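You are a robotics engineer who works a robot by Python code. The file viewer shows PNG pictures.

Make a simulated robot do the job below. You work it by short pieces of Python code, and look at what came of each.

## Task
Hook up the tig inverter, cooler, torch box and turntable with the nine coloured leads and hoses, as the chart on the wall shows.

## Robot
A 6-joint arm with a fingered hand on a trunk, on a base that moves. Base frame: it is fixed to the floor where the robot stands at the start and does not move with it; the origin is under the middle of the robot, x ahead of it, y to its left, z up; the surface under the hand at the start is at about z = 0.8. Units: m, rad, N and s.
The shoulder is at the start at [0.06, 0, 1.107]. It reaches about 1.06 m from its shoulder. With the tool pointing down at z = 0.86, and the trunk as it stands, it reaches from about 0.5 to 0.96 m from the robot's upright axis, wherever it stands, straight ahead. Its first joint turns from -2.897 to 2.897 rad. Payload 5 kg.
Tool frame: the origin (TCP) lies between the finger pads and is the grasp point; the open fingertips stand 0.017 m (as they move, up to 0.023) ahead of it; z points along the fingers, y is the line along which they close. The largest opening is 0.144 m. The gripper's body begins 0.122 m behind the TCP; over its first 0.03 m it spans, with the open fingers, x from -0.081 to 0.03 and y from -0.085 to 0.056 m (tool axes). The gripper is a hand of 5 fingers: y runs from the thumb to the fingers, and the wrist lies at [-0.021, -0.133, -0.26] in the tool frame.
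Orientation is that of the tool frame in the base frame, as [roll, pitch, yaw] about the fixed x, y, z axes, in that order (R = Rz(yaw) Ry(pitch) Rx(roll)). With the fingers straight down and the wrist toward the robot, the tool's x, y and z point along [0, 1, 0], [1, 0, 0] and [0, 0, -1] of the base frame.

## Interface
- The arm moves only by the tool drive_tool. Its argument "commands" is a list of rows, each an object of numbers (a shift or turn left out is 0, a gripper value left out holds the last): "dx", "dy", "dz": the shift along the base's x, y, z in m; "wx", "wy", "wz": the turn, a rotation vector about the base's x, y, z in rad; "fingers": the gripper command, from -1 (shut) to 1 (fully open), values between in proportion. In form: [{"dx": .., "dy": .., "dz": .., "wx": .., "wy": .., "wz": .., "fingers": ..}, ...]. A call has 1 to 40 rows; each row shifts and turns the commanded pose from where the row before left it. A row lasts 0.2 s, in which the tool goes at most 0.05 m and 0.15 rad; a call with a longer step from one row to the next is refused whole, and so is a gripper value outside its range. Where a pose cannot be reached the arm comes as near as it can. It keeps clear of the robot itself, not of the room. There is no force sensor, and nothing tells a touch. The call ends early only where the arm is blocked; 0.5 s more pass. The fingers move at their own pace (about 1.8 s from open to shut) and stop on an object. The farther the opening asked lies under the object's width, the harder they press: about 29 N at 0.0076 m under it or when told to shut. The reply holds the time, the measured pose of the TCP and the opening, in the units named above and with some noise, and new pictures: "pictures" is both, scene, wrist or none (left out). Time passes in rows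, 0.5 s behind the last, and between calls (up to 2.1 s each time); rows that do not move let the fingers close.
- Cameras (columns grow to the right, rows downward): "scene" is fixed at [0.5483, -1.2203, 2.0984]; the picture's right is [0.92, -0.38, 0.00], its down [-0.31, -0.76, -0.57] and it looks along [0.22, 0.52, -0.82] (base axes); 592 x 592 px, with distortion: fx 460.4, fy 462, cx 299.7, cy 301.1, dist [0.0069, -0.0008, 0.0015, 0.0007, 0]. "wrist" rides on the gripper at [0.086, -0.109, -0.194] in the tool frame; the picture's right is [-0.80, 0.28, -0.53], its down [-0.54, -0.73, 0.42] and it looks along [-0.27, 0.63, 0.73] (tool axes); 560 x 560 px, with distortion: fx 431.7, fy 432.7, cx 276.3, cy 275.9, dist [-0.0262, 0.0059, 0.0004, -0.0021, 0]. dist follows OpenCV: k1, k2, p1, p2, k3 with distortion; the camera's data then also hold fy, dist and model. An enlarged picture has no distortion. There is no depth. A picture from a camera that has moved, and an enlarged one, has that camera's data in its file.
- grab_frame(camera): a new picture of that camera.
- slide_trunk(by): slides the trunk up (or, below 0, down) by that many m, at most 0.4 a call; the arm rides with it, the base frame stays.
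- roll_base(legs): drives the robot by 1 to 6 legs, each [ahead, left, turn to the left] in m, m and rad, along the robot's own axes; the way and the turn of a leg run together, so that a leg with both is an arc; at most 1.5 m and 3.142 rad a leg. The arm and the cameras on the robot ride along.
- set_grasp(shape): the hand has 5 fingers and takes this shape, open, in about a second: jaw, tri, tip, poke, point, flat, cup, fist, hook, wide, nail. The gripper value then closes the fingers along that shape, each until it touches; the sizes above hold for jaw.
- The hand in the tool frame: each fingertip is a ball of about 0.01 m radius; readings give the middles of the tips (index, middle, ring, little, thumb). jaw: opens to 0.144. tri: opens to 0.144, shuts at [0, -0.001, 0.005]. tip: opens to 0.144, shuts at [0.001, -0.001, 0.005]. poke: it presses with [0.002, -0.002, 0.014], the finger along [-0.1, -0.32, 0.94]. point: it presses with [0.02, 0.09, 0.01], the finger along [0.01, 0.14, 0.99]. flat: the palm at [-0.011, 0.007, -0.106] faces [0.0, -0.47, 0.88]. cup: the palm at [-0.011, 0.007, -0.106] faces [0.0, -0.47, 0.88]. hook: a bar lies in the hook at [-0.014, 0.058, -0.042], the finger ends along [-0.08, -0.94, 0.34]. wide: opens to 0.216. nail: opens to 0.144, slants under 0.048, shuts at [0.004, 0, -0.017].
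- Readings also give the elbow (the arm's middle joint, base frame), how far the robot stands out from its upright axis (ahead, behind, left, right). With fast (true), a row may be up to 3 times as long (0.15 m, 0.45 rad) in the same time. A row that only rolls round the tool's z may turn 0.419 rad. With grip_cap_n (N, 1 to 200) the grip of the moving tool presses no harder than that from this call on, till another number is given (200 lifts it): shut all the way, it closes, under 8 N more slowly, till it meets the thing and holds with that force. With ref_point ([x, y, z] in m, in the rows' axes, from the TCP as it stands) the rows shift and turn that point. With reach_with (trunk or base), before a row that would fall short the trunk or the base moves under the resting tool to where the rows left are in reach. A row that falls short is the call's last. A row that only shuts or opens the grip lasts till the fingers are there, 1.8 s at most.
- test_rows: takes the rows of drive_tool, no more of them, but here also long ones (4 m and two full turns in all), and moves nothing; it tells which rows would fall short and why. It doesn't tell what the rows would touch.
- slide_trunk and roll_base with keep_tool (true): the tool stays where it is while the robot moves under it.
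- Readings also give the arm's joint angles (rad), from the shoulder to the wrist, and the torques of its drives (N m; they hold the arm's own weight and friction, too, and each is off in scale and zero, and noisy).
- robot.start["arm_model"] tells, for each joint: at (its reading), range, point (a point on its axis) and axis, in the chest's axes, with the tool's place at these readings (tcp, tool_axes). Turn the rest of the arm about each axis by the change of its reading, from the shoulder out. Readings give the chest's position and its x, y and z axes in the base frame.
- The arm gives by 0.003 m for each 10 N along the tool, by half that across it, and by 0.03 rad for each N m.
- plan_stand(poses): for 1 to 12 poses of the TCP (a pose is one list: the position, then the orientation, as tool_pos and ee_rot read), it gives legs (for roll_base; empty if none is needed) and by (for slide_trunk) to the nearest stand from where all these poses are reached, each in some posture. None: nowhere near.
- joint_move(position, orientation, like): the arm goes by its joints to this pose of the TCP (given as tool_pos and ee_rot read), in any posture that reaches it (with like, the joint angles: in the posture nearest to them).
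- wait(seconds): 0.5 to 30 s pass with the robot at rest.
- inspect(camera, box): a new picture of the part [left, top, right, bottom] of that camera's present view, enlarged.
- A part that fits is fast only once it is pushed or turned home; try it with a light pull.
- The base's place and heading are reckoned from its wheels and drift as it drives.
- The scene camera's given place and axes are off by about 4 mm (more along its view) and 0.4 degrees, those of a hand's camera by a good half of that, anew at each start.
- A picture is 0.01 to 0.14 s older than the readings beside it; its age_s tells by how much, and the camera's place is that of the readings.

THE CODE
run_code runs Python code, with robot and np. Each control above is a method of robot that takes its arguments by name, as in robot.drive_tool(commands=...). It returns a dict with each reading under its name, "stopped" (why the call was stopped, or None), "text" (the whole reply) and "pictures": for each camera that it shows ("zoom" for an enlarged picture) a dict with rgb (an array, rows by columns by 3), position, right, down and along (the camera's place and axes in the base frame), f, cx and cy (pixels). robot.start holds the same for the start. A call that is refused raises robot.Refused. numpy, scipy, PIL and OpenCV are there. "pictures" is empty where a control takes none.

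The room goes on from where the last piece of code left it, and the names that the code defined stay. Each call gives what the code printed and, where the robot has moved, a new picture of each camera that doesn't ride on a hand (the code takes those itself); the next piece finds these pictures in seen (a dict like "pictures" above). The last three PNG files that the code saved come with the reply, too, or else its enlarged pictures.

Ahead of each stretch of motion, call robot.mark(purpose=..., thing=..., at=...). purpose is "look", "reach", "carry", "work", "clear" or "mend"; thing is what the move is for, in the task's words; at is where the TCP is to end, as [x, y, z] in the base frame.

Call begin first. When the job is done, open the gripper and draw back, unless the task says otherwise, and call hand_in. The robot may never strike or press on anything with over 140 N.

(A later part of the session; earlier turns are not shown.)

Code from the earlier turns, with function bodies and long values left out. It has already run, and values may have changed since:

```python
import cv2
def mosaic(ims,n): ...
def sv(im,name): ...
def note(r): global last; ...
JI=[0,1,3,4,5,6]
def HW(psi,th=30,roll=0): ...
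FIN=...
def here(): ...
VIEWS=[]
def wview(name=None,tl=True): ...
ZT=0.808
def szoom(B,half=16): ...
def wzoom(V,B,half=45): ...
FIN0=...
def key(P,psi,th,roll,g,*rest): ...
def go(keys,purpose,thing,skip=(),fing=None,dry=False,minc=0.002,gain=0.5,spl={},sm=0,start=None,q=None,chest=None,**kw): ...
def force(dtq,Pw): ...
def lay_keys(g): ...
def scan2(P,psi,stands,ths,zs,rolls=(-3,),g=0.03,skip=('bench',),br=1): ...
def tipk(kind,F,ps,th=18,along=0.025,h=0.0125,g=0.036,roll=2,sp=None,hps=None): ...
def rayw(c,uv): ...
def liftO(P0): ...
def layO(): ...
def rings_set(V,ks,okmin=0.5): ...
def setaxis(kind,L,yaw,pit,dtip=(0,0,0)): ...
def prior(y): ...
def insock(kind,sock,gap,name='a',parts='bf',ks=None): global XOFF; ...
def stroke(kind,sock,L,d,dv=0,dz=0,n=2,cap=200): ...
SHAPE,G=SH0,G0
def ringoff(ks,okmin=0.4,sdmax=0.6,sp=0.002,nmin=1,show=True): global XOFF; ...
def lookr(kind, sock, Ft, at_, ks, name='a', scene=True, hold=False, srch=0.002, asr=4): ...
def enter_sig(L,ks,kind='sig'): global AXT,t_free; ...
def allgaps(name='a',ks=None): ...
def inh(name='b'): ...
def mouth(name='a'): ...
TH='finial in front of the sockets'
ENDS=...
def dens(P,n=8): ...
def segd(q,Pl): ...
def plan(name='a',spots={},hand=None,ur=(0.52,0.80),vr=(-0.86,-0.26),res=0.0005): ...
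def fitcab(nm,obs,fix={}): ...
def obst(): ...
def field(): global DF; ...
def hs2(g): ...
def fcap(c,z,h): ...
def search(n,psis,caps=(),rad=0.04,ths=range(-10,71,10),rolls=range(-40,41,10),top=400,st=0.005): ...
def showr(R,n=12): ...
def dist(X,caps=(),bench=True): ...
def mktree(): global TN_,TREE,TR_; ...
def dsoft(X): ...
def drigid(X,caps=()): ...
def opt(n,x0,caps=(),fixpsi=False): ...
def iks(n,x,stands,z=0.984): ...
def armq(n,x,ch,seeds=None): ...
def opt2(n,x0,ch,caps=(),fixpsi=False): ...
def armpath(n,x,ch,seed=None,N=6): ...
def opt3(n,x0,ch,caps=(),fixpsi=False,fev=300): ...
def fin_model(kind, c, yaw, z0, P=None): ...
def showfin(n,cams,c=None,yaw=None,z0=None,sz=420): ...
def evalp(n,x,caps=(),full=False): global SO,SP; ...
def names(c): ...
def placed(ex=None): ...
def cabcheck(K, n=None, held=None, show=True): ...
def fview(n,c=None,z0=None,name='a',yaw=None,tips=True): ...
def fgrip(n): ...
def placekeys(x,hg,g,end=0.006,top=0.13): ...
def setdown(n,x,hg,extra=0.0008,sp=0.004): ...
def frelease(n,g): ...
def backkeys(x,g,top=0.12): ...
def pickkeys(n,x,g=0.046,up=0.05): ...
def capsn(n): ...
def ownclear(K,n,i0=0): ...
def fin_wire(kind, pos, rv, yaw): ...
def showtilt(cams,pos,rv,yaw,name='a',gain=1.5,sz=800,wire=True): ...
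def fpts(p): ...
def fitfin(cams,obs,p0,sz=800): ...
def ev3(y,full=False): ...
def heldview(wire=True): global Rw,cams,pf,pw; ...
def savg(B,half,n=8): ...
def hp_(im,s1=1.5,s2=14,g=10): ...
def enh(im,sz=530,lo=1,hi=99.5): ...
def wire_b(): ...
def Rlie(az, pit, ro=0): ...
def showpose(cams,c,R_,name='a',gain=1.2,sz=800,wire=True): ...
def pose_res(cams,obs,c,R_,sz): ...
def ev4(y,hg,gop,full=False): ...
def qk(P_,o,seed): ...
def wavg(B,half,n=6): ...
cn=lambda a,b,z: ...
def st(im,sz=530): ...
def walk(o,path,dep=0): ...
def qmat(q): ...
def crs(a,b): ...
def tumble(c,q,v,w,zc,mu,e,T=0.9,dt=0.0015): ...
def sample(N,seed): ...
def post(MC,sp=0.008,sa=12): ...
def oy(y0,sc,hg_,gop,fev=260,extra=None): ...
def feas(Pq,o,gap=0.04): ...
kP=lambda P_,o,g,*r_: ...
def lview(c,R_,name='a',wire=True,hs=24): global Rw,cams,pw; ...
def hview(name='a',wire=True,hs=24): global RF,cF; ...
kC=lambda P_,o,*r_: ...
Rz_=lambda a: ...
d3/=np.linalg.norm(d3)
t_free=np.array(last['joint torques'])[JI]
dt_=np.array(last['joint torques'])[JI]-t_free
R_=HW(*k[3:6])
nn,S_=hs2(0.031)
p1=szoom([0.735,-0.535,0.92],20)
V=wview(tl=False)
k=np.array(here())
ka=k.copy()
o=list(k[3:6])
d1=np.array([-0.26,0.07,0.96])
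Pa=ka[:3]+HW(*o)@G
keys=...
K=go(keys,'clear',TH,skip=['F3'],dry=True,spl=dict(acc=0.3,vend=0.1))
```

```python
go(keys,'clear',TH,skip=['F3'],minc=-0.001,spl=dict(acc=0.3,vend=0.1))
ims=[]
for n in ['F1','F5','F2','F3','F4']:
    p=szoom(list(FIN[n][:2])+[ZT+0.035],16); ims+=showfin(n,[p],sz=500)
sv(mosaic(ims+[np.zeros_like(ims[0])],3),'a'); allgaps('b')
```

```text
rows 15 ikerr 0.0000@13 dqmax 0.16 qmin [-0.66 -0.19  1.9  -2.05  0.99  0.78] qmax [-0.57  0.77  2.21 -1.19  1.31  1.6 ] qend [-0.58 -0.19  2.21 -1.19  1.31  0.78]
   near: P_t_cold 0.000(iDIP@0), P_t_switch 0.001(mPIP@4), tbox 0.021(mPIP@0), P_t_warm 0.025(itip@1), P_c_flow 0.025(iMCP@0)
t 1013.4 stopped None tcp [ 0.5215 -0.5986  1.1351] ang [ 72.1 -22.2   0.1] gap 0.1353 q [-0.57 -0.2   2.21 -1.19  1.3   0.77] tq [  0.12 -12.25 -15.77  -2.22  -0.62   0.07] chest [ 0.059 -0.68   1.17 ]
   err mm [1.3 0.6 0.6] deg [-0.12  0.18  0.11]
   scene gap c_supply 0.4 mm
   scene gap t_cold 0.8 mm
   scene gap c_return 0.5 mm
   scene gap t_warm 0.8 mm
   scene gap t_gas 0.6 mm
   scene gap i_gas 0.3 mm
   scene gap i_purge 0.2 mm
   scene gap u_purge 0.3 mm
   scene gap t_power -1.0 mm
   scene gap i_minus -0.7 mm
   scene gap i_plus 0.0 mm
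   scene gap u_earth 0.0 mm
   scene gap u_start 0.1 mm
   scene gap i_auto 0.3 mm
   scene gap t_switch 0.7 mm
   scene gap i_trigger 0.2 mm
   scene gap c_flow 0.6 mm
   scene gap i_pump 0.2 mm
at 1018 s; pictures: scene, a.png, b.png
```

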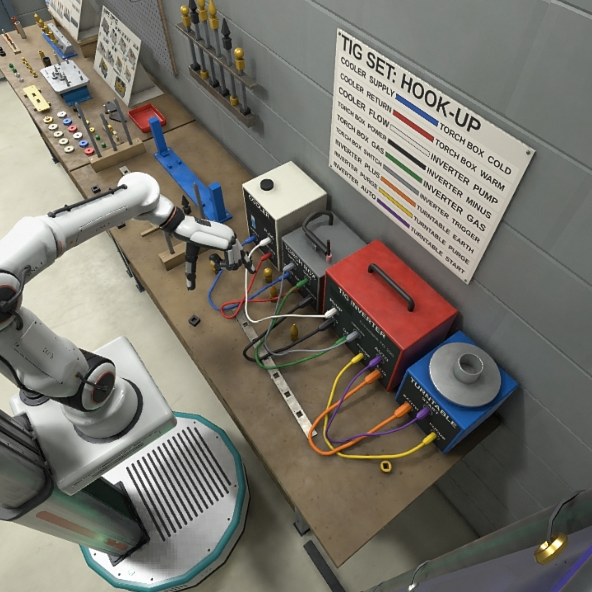

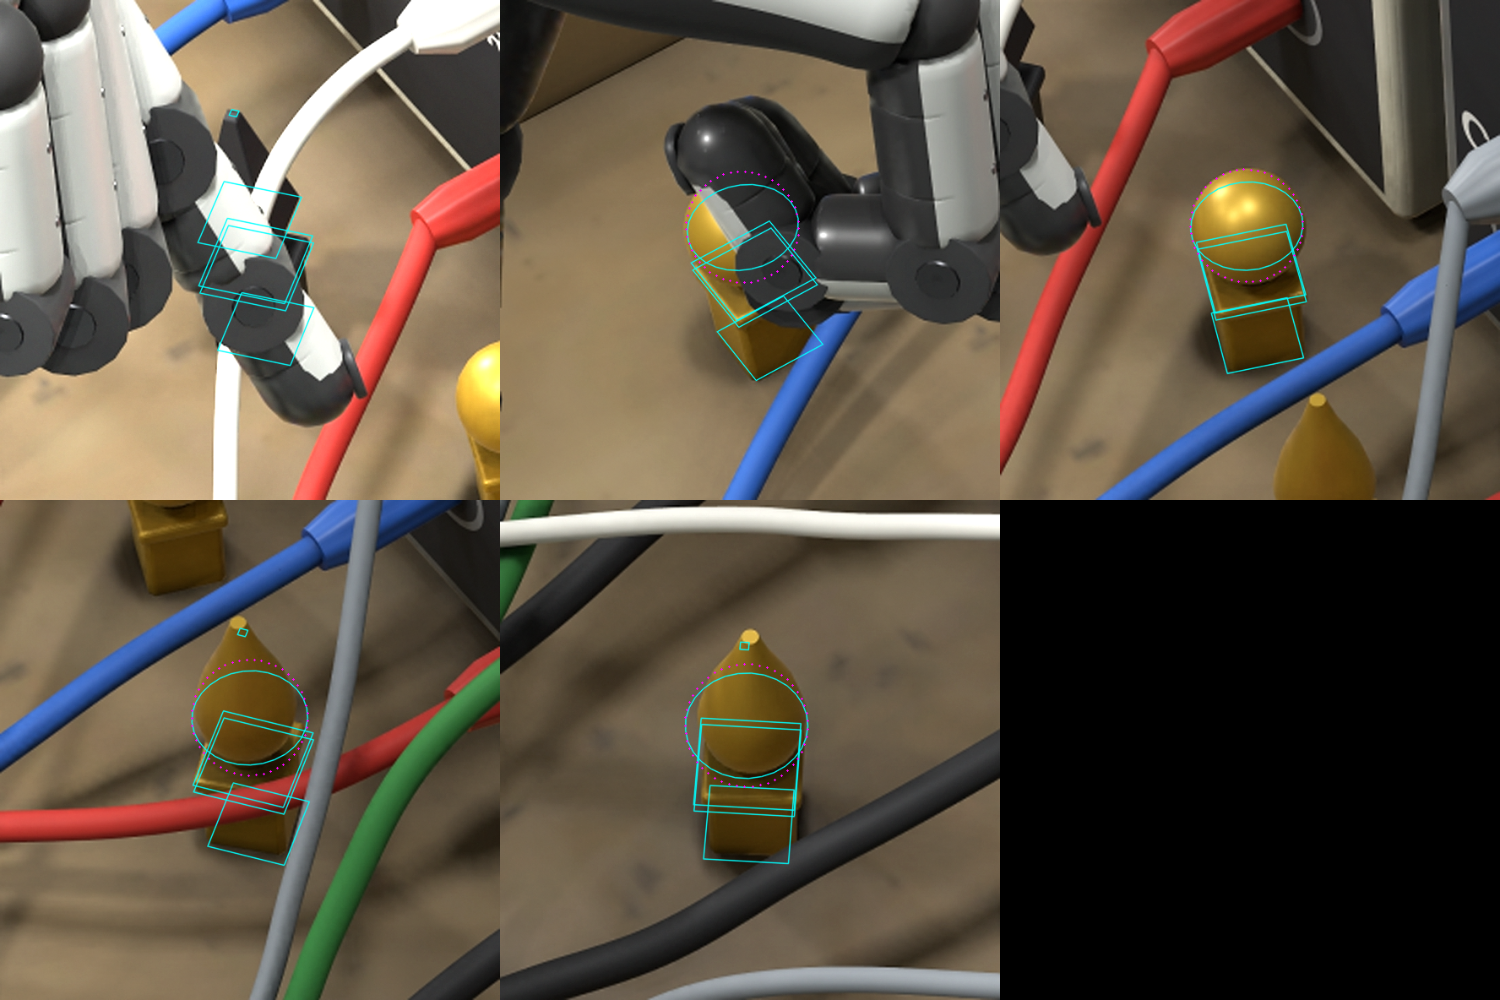

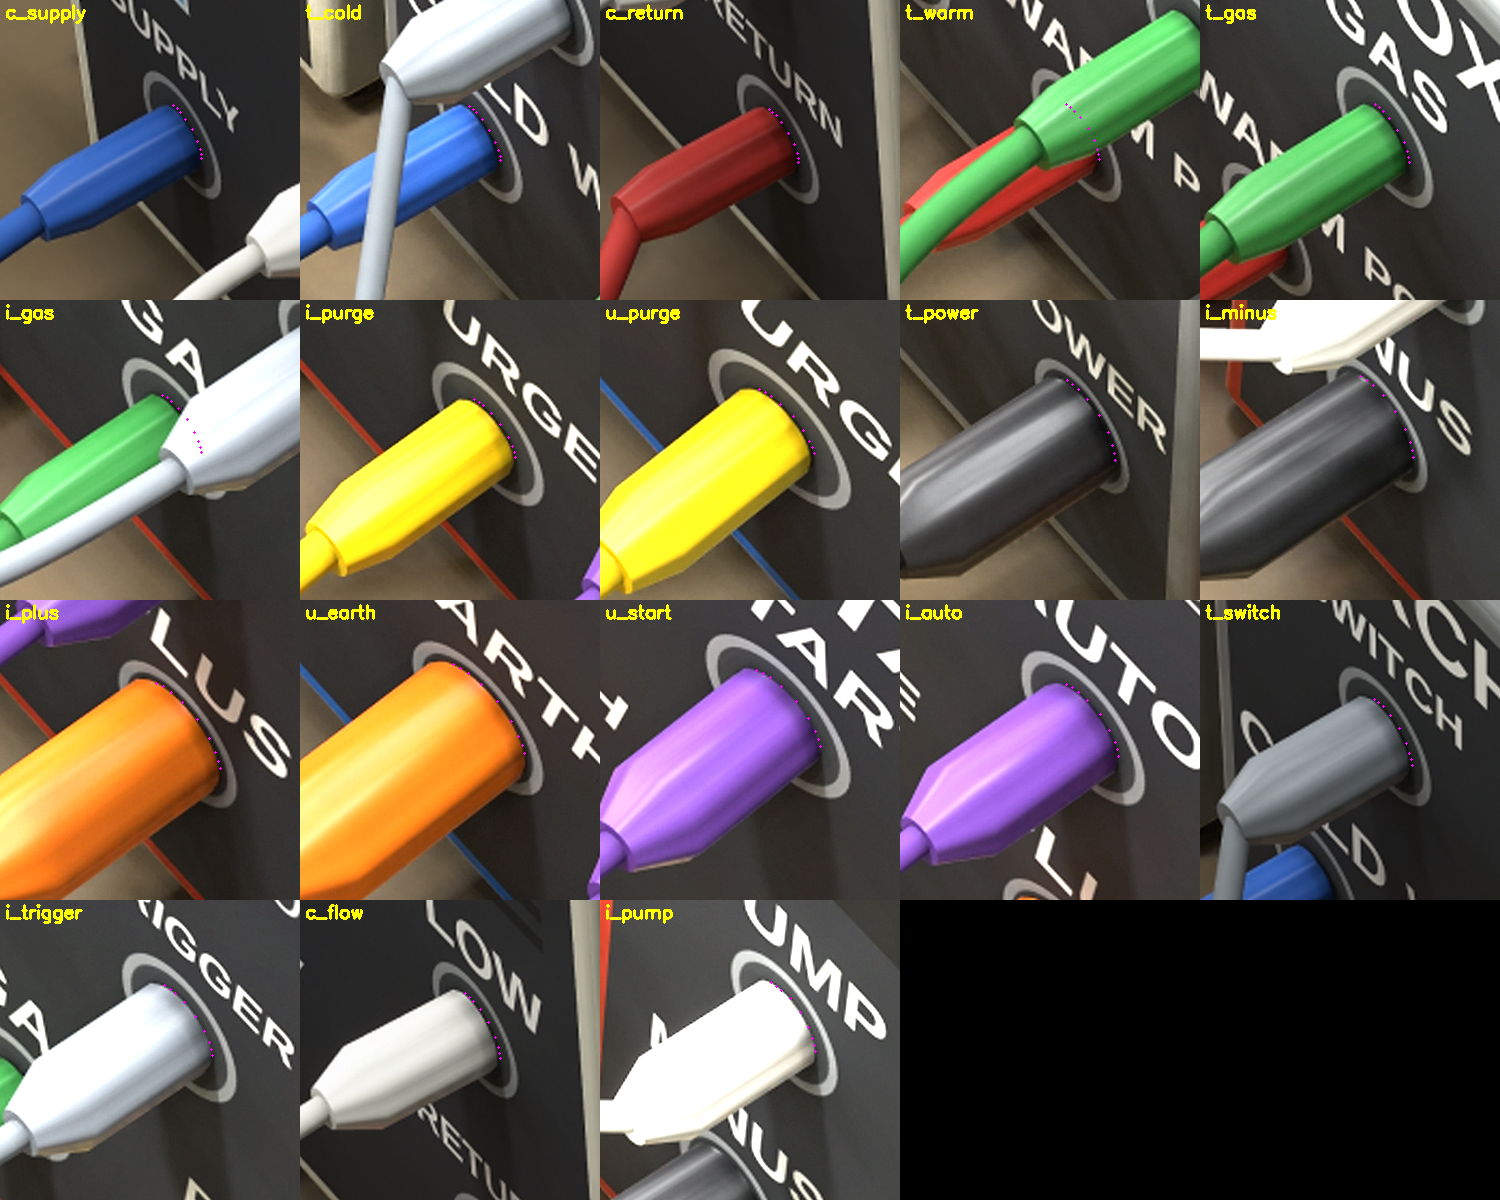

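```python
now=robot.grab_frame(camera='scene')['pictures']['scene']
A=np.array(robot.start['pictures']['scene']['rgb']); B=np.array(now['rgb'])
sv(np.hstack([cv2.resize(i,(888,888),interpolation=cv2.INTER_CUBIC) for i in (A,B)]),'a')
ch=robot.inspect(camera='scene',box=[320,20,545,290])['pictures']['zoom']
V=wview(tl=False); w=V['w']['rgb']; ims=[]
for n in ['F1','F5','F2','F3']:
    try: ims+=showfin(n,[wzoom(V,list(FIN[n][:2])+[ZT+0.04],55)],sz=400)
    except Exception as e: print(n,e)
VIEWS.pop(); sv(np.hstack([cv2.resize(np.array(ch['rgb']),(667,800)),cv2.resize(np.array(w),(800,800))]),'b')
if ims: sv(np.hstack(ims),'c')
for n in ['F1','F2','F3','F4','F5']: print(n,'%.0f mm from its first place'%(np.linalg.norm(np.array(FIN[n][:2])-FIN0[n][0])*1e3))
print(ENDS)
```

```text
F1 28 mm from its first place
F2 10 mm from its first place
F3 33 mm from its first place
F4 30 mm from its first place
F5 27 mm from its first place
{'blue': ('c_supply', 't_cold'), 'red': ('c_return', 't_warm'), 'white': ('c_flow', 'i_pump'), 'grey': ('t_switch', 'i_trigger'), 'green': ('t_gas', 'i_gas'), 'black': ('t_power', 'i_minus')}
at 1022 s; pictures: a.png, b.png, c.png
```

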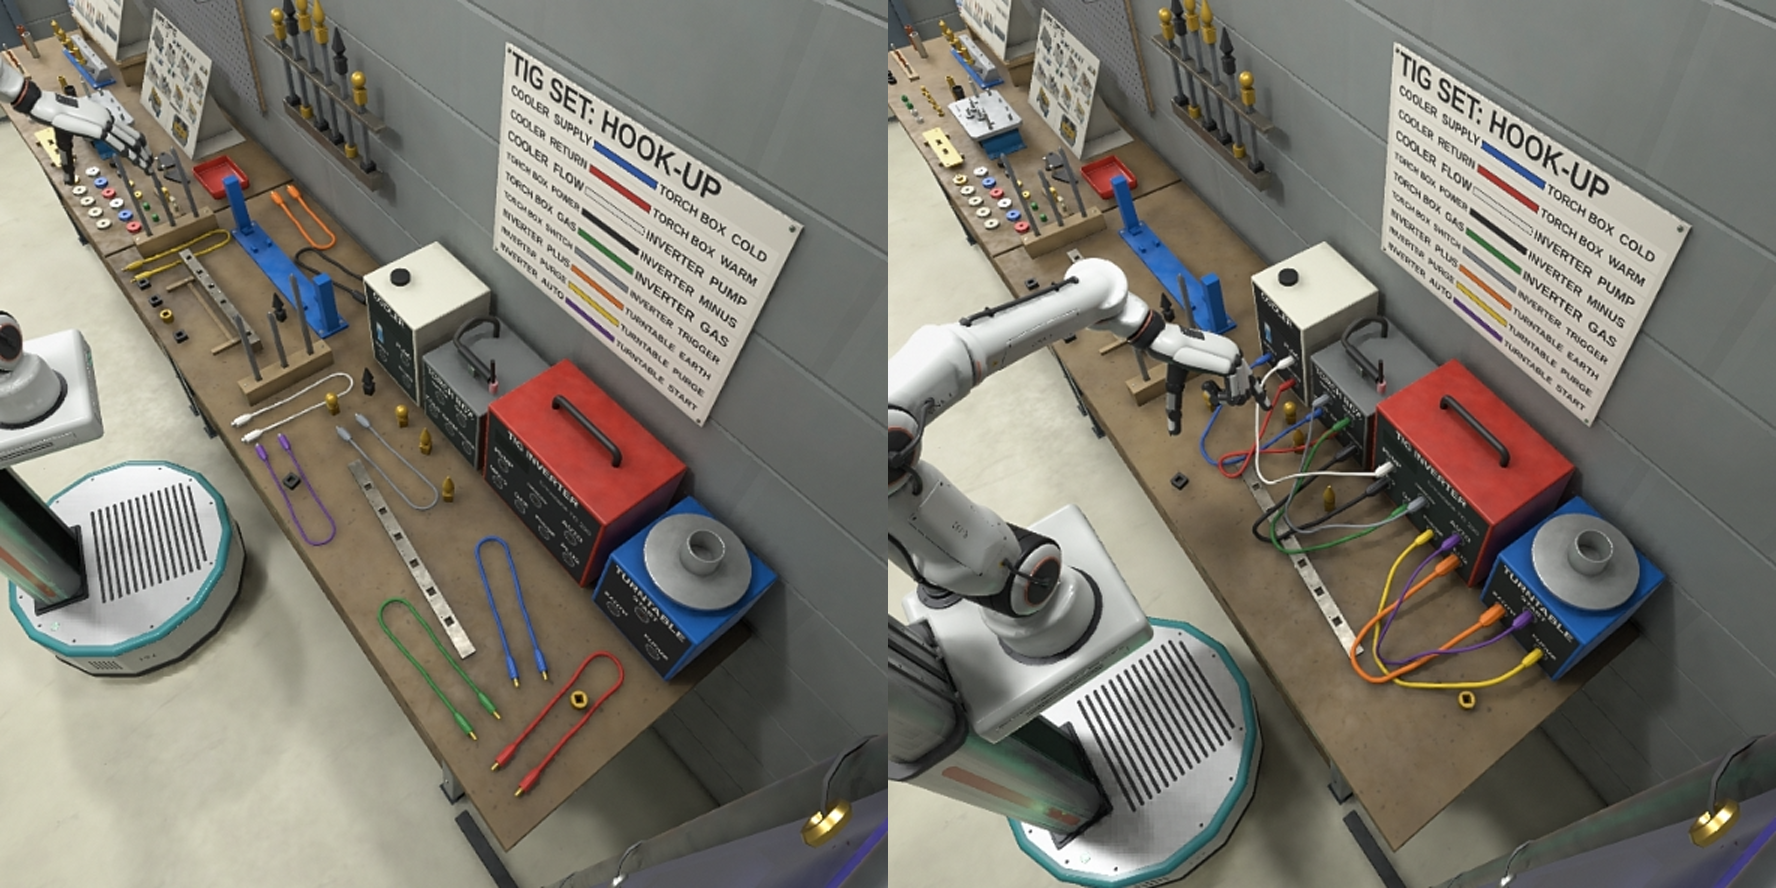

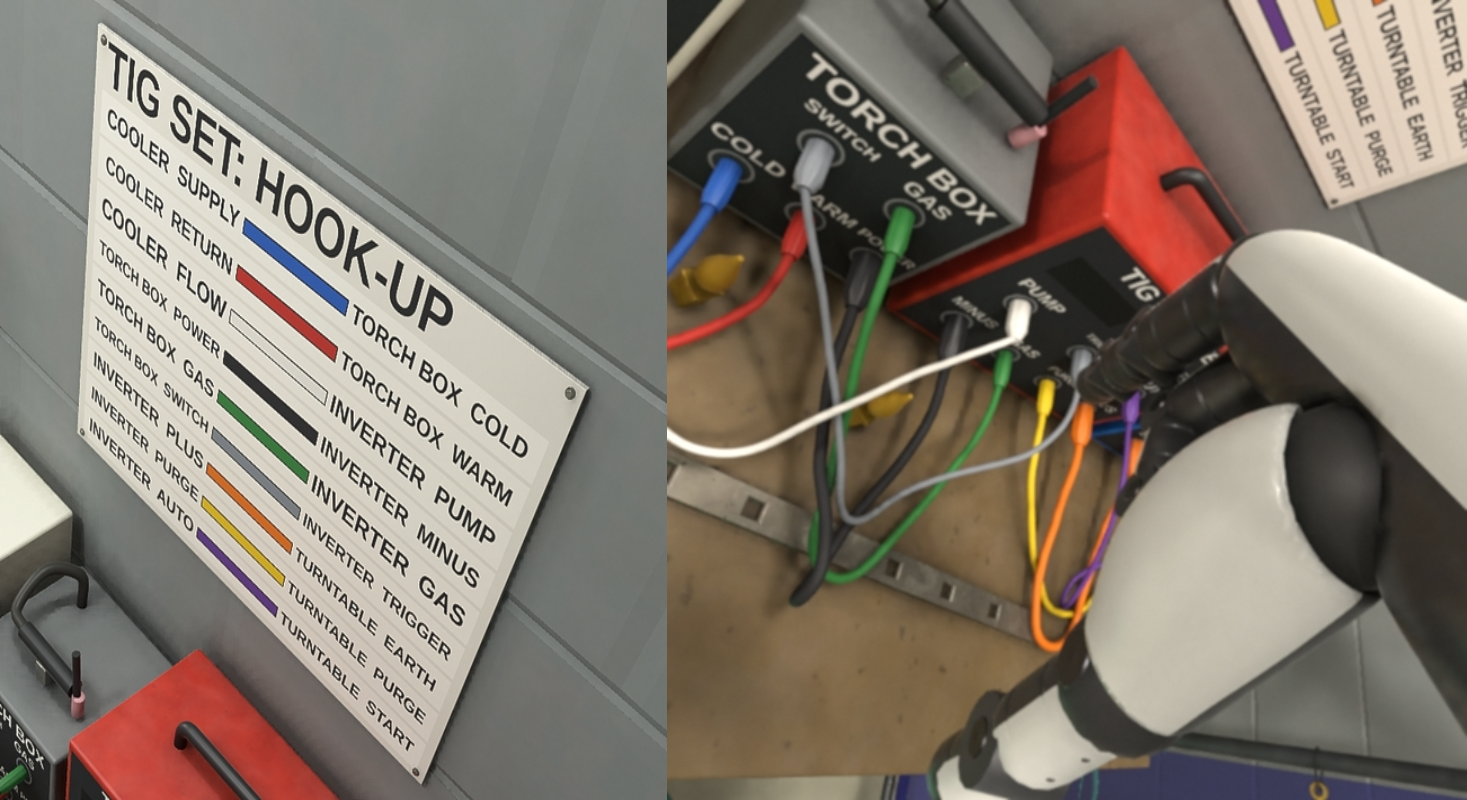

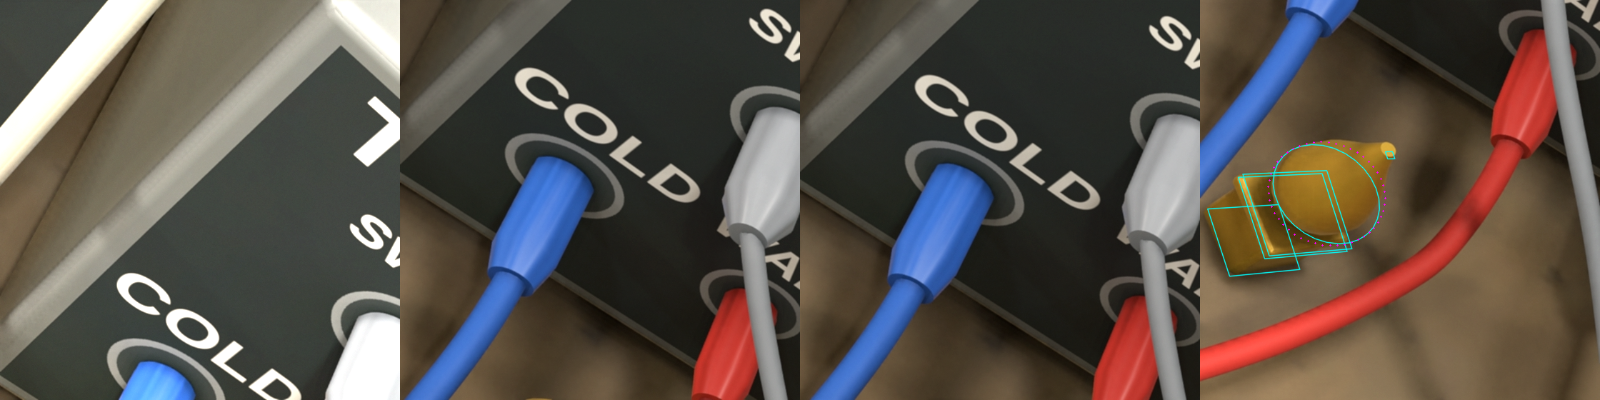

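Request:
hand_in()

```text
Handed in.
```

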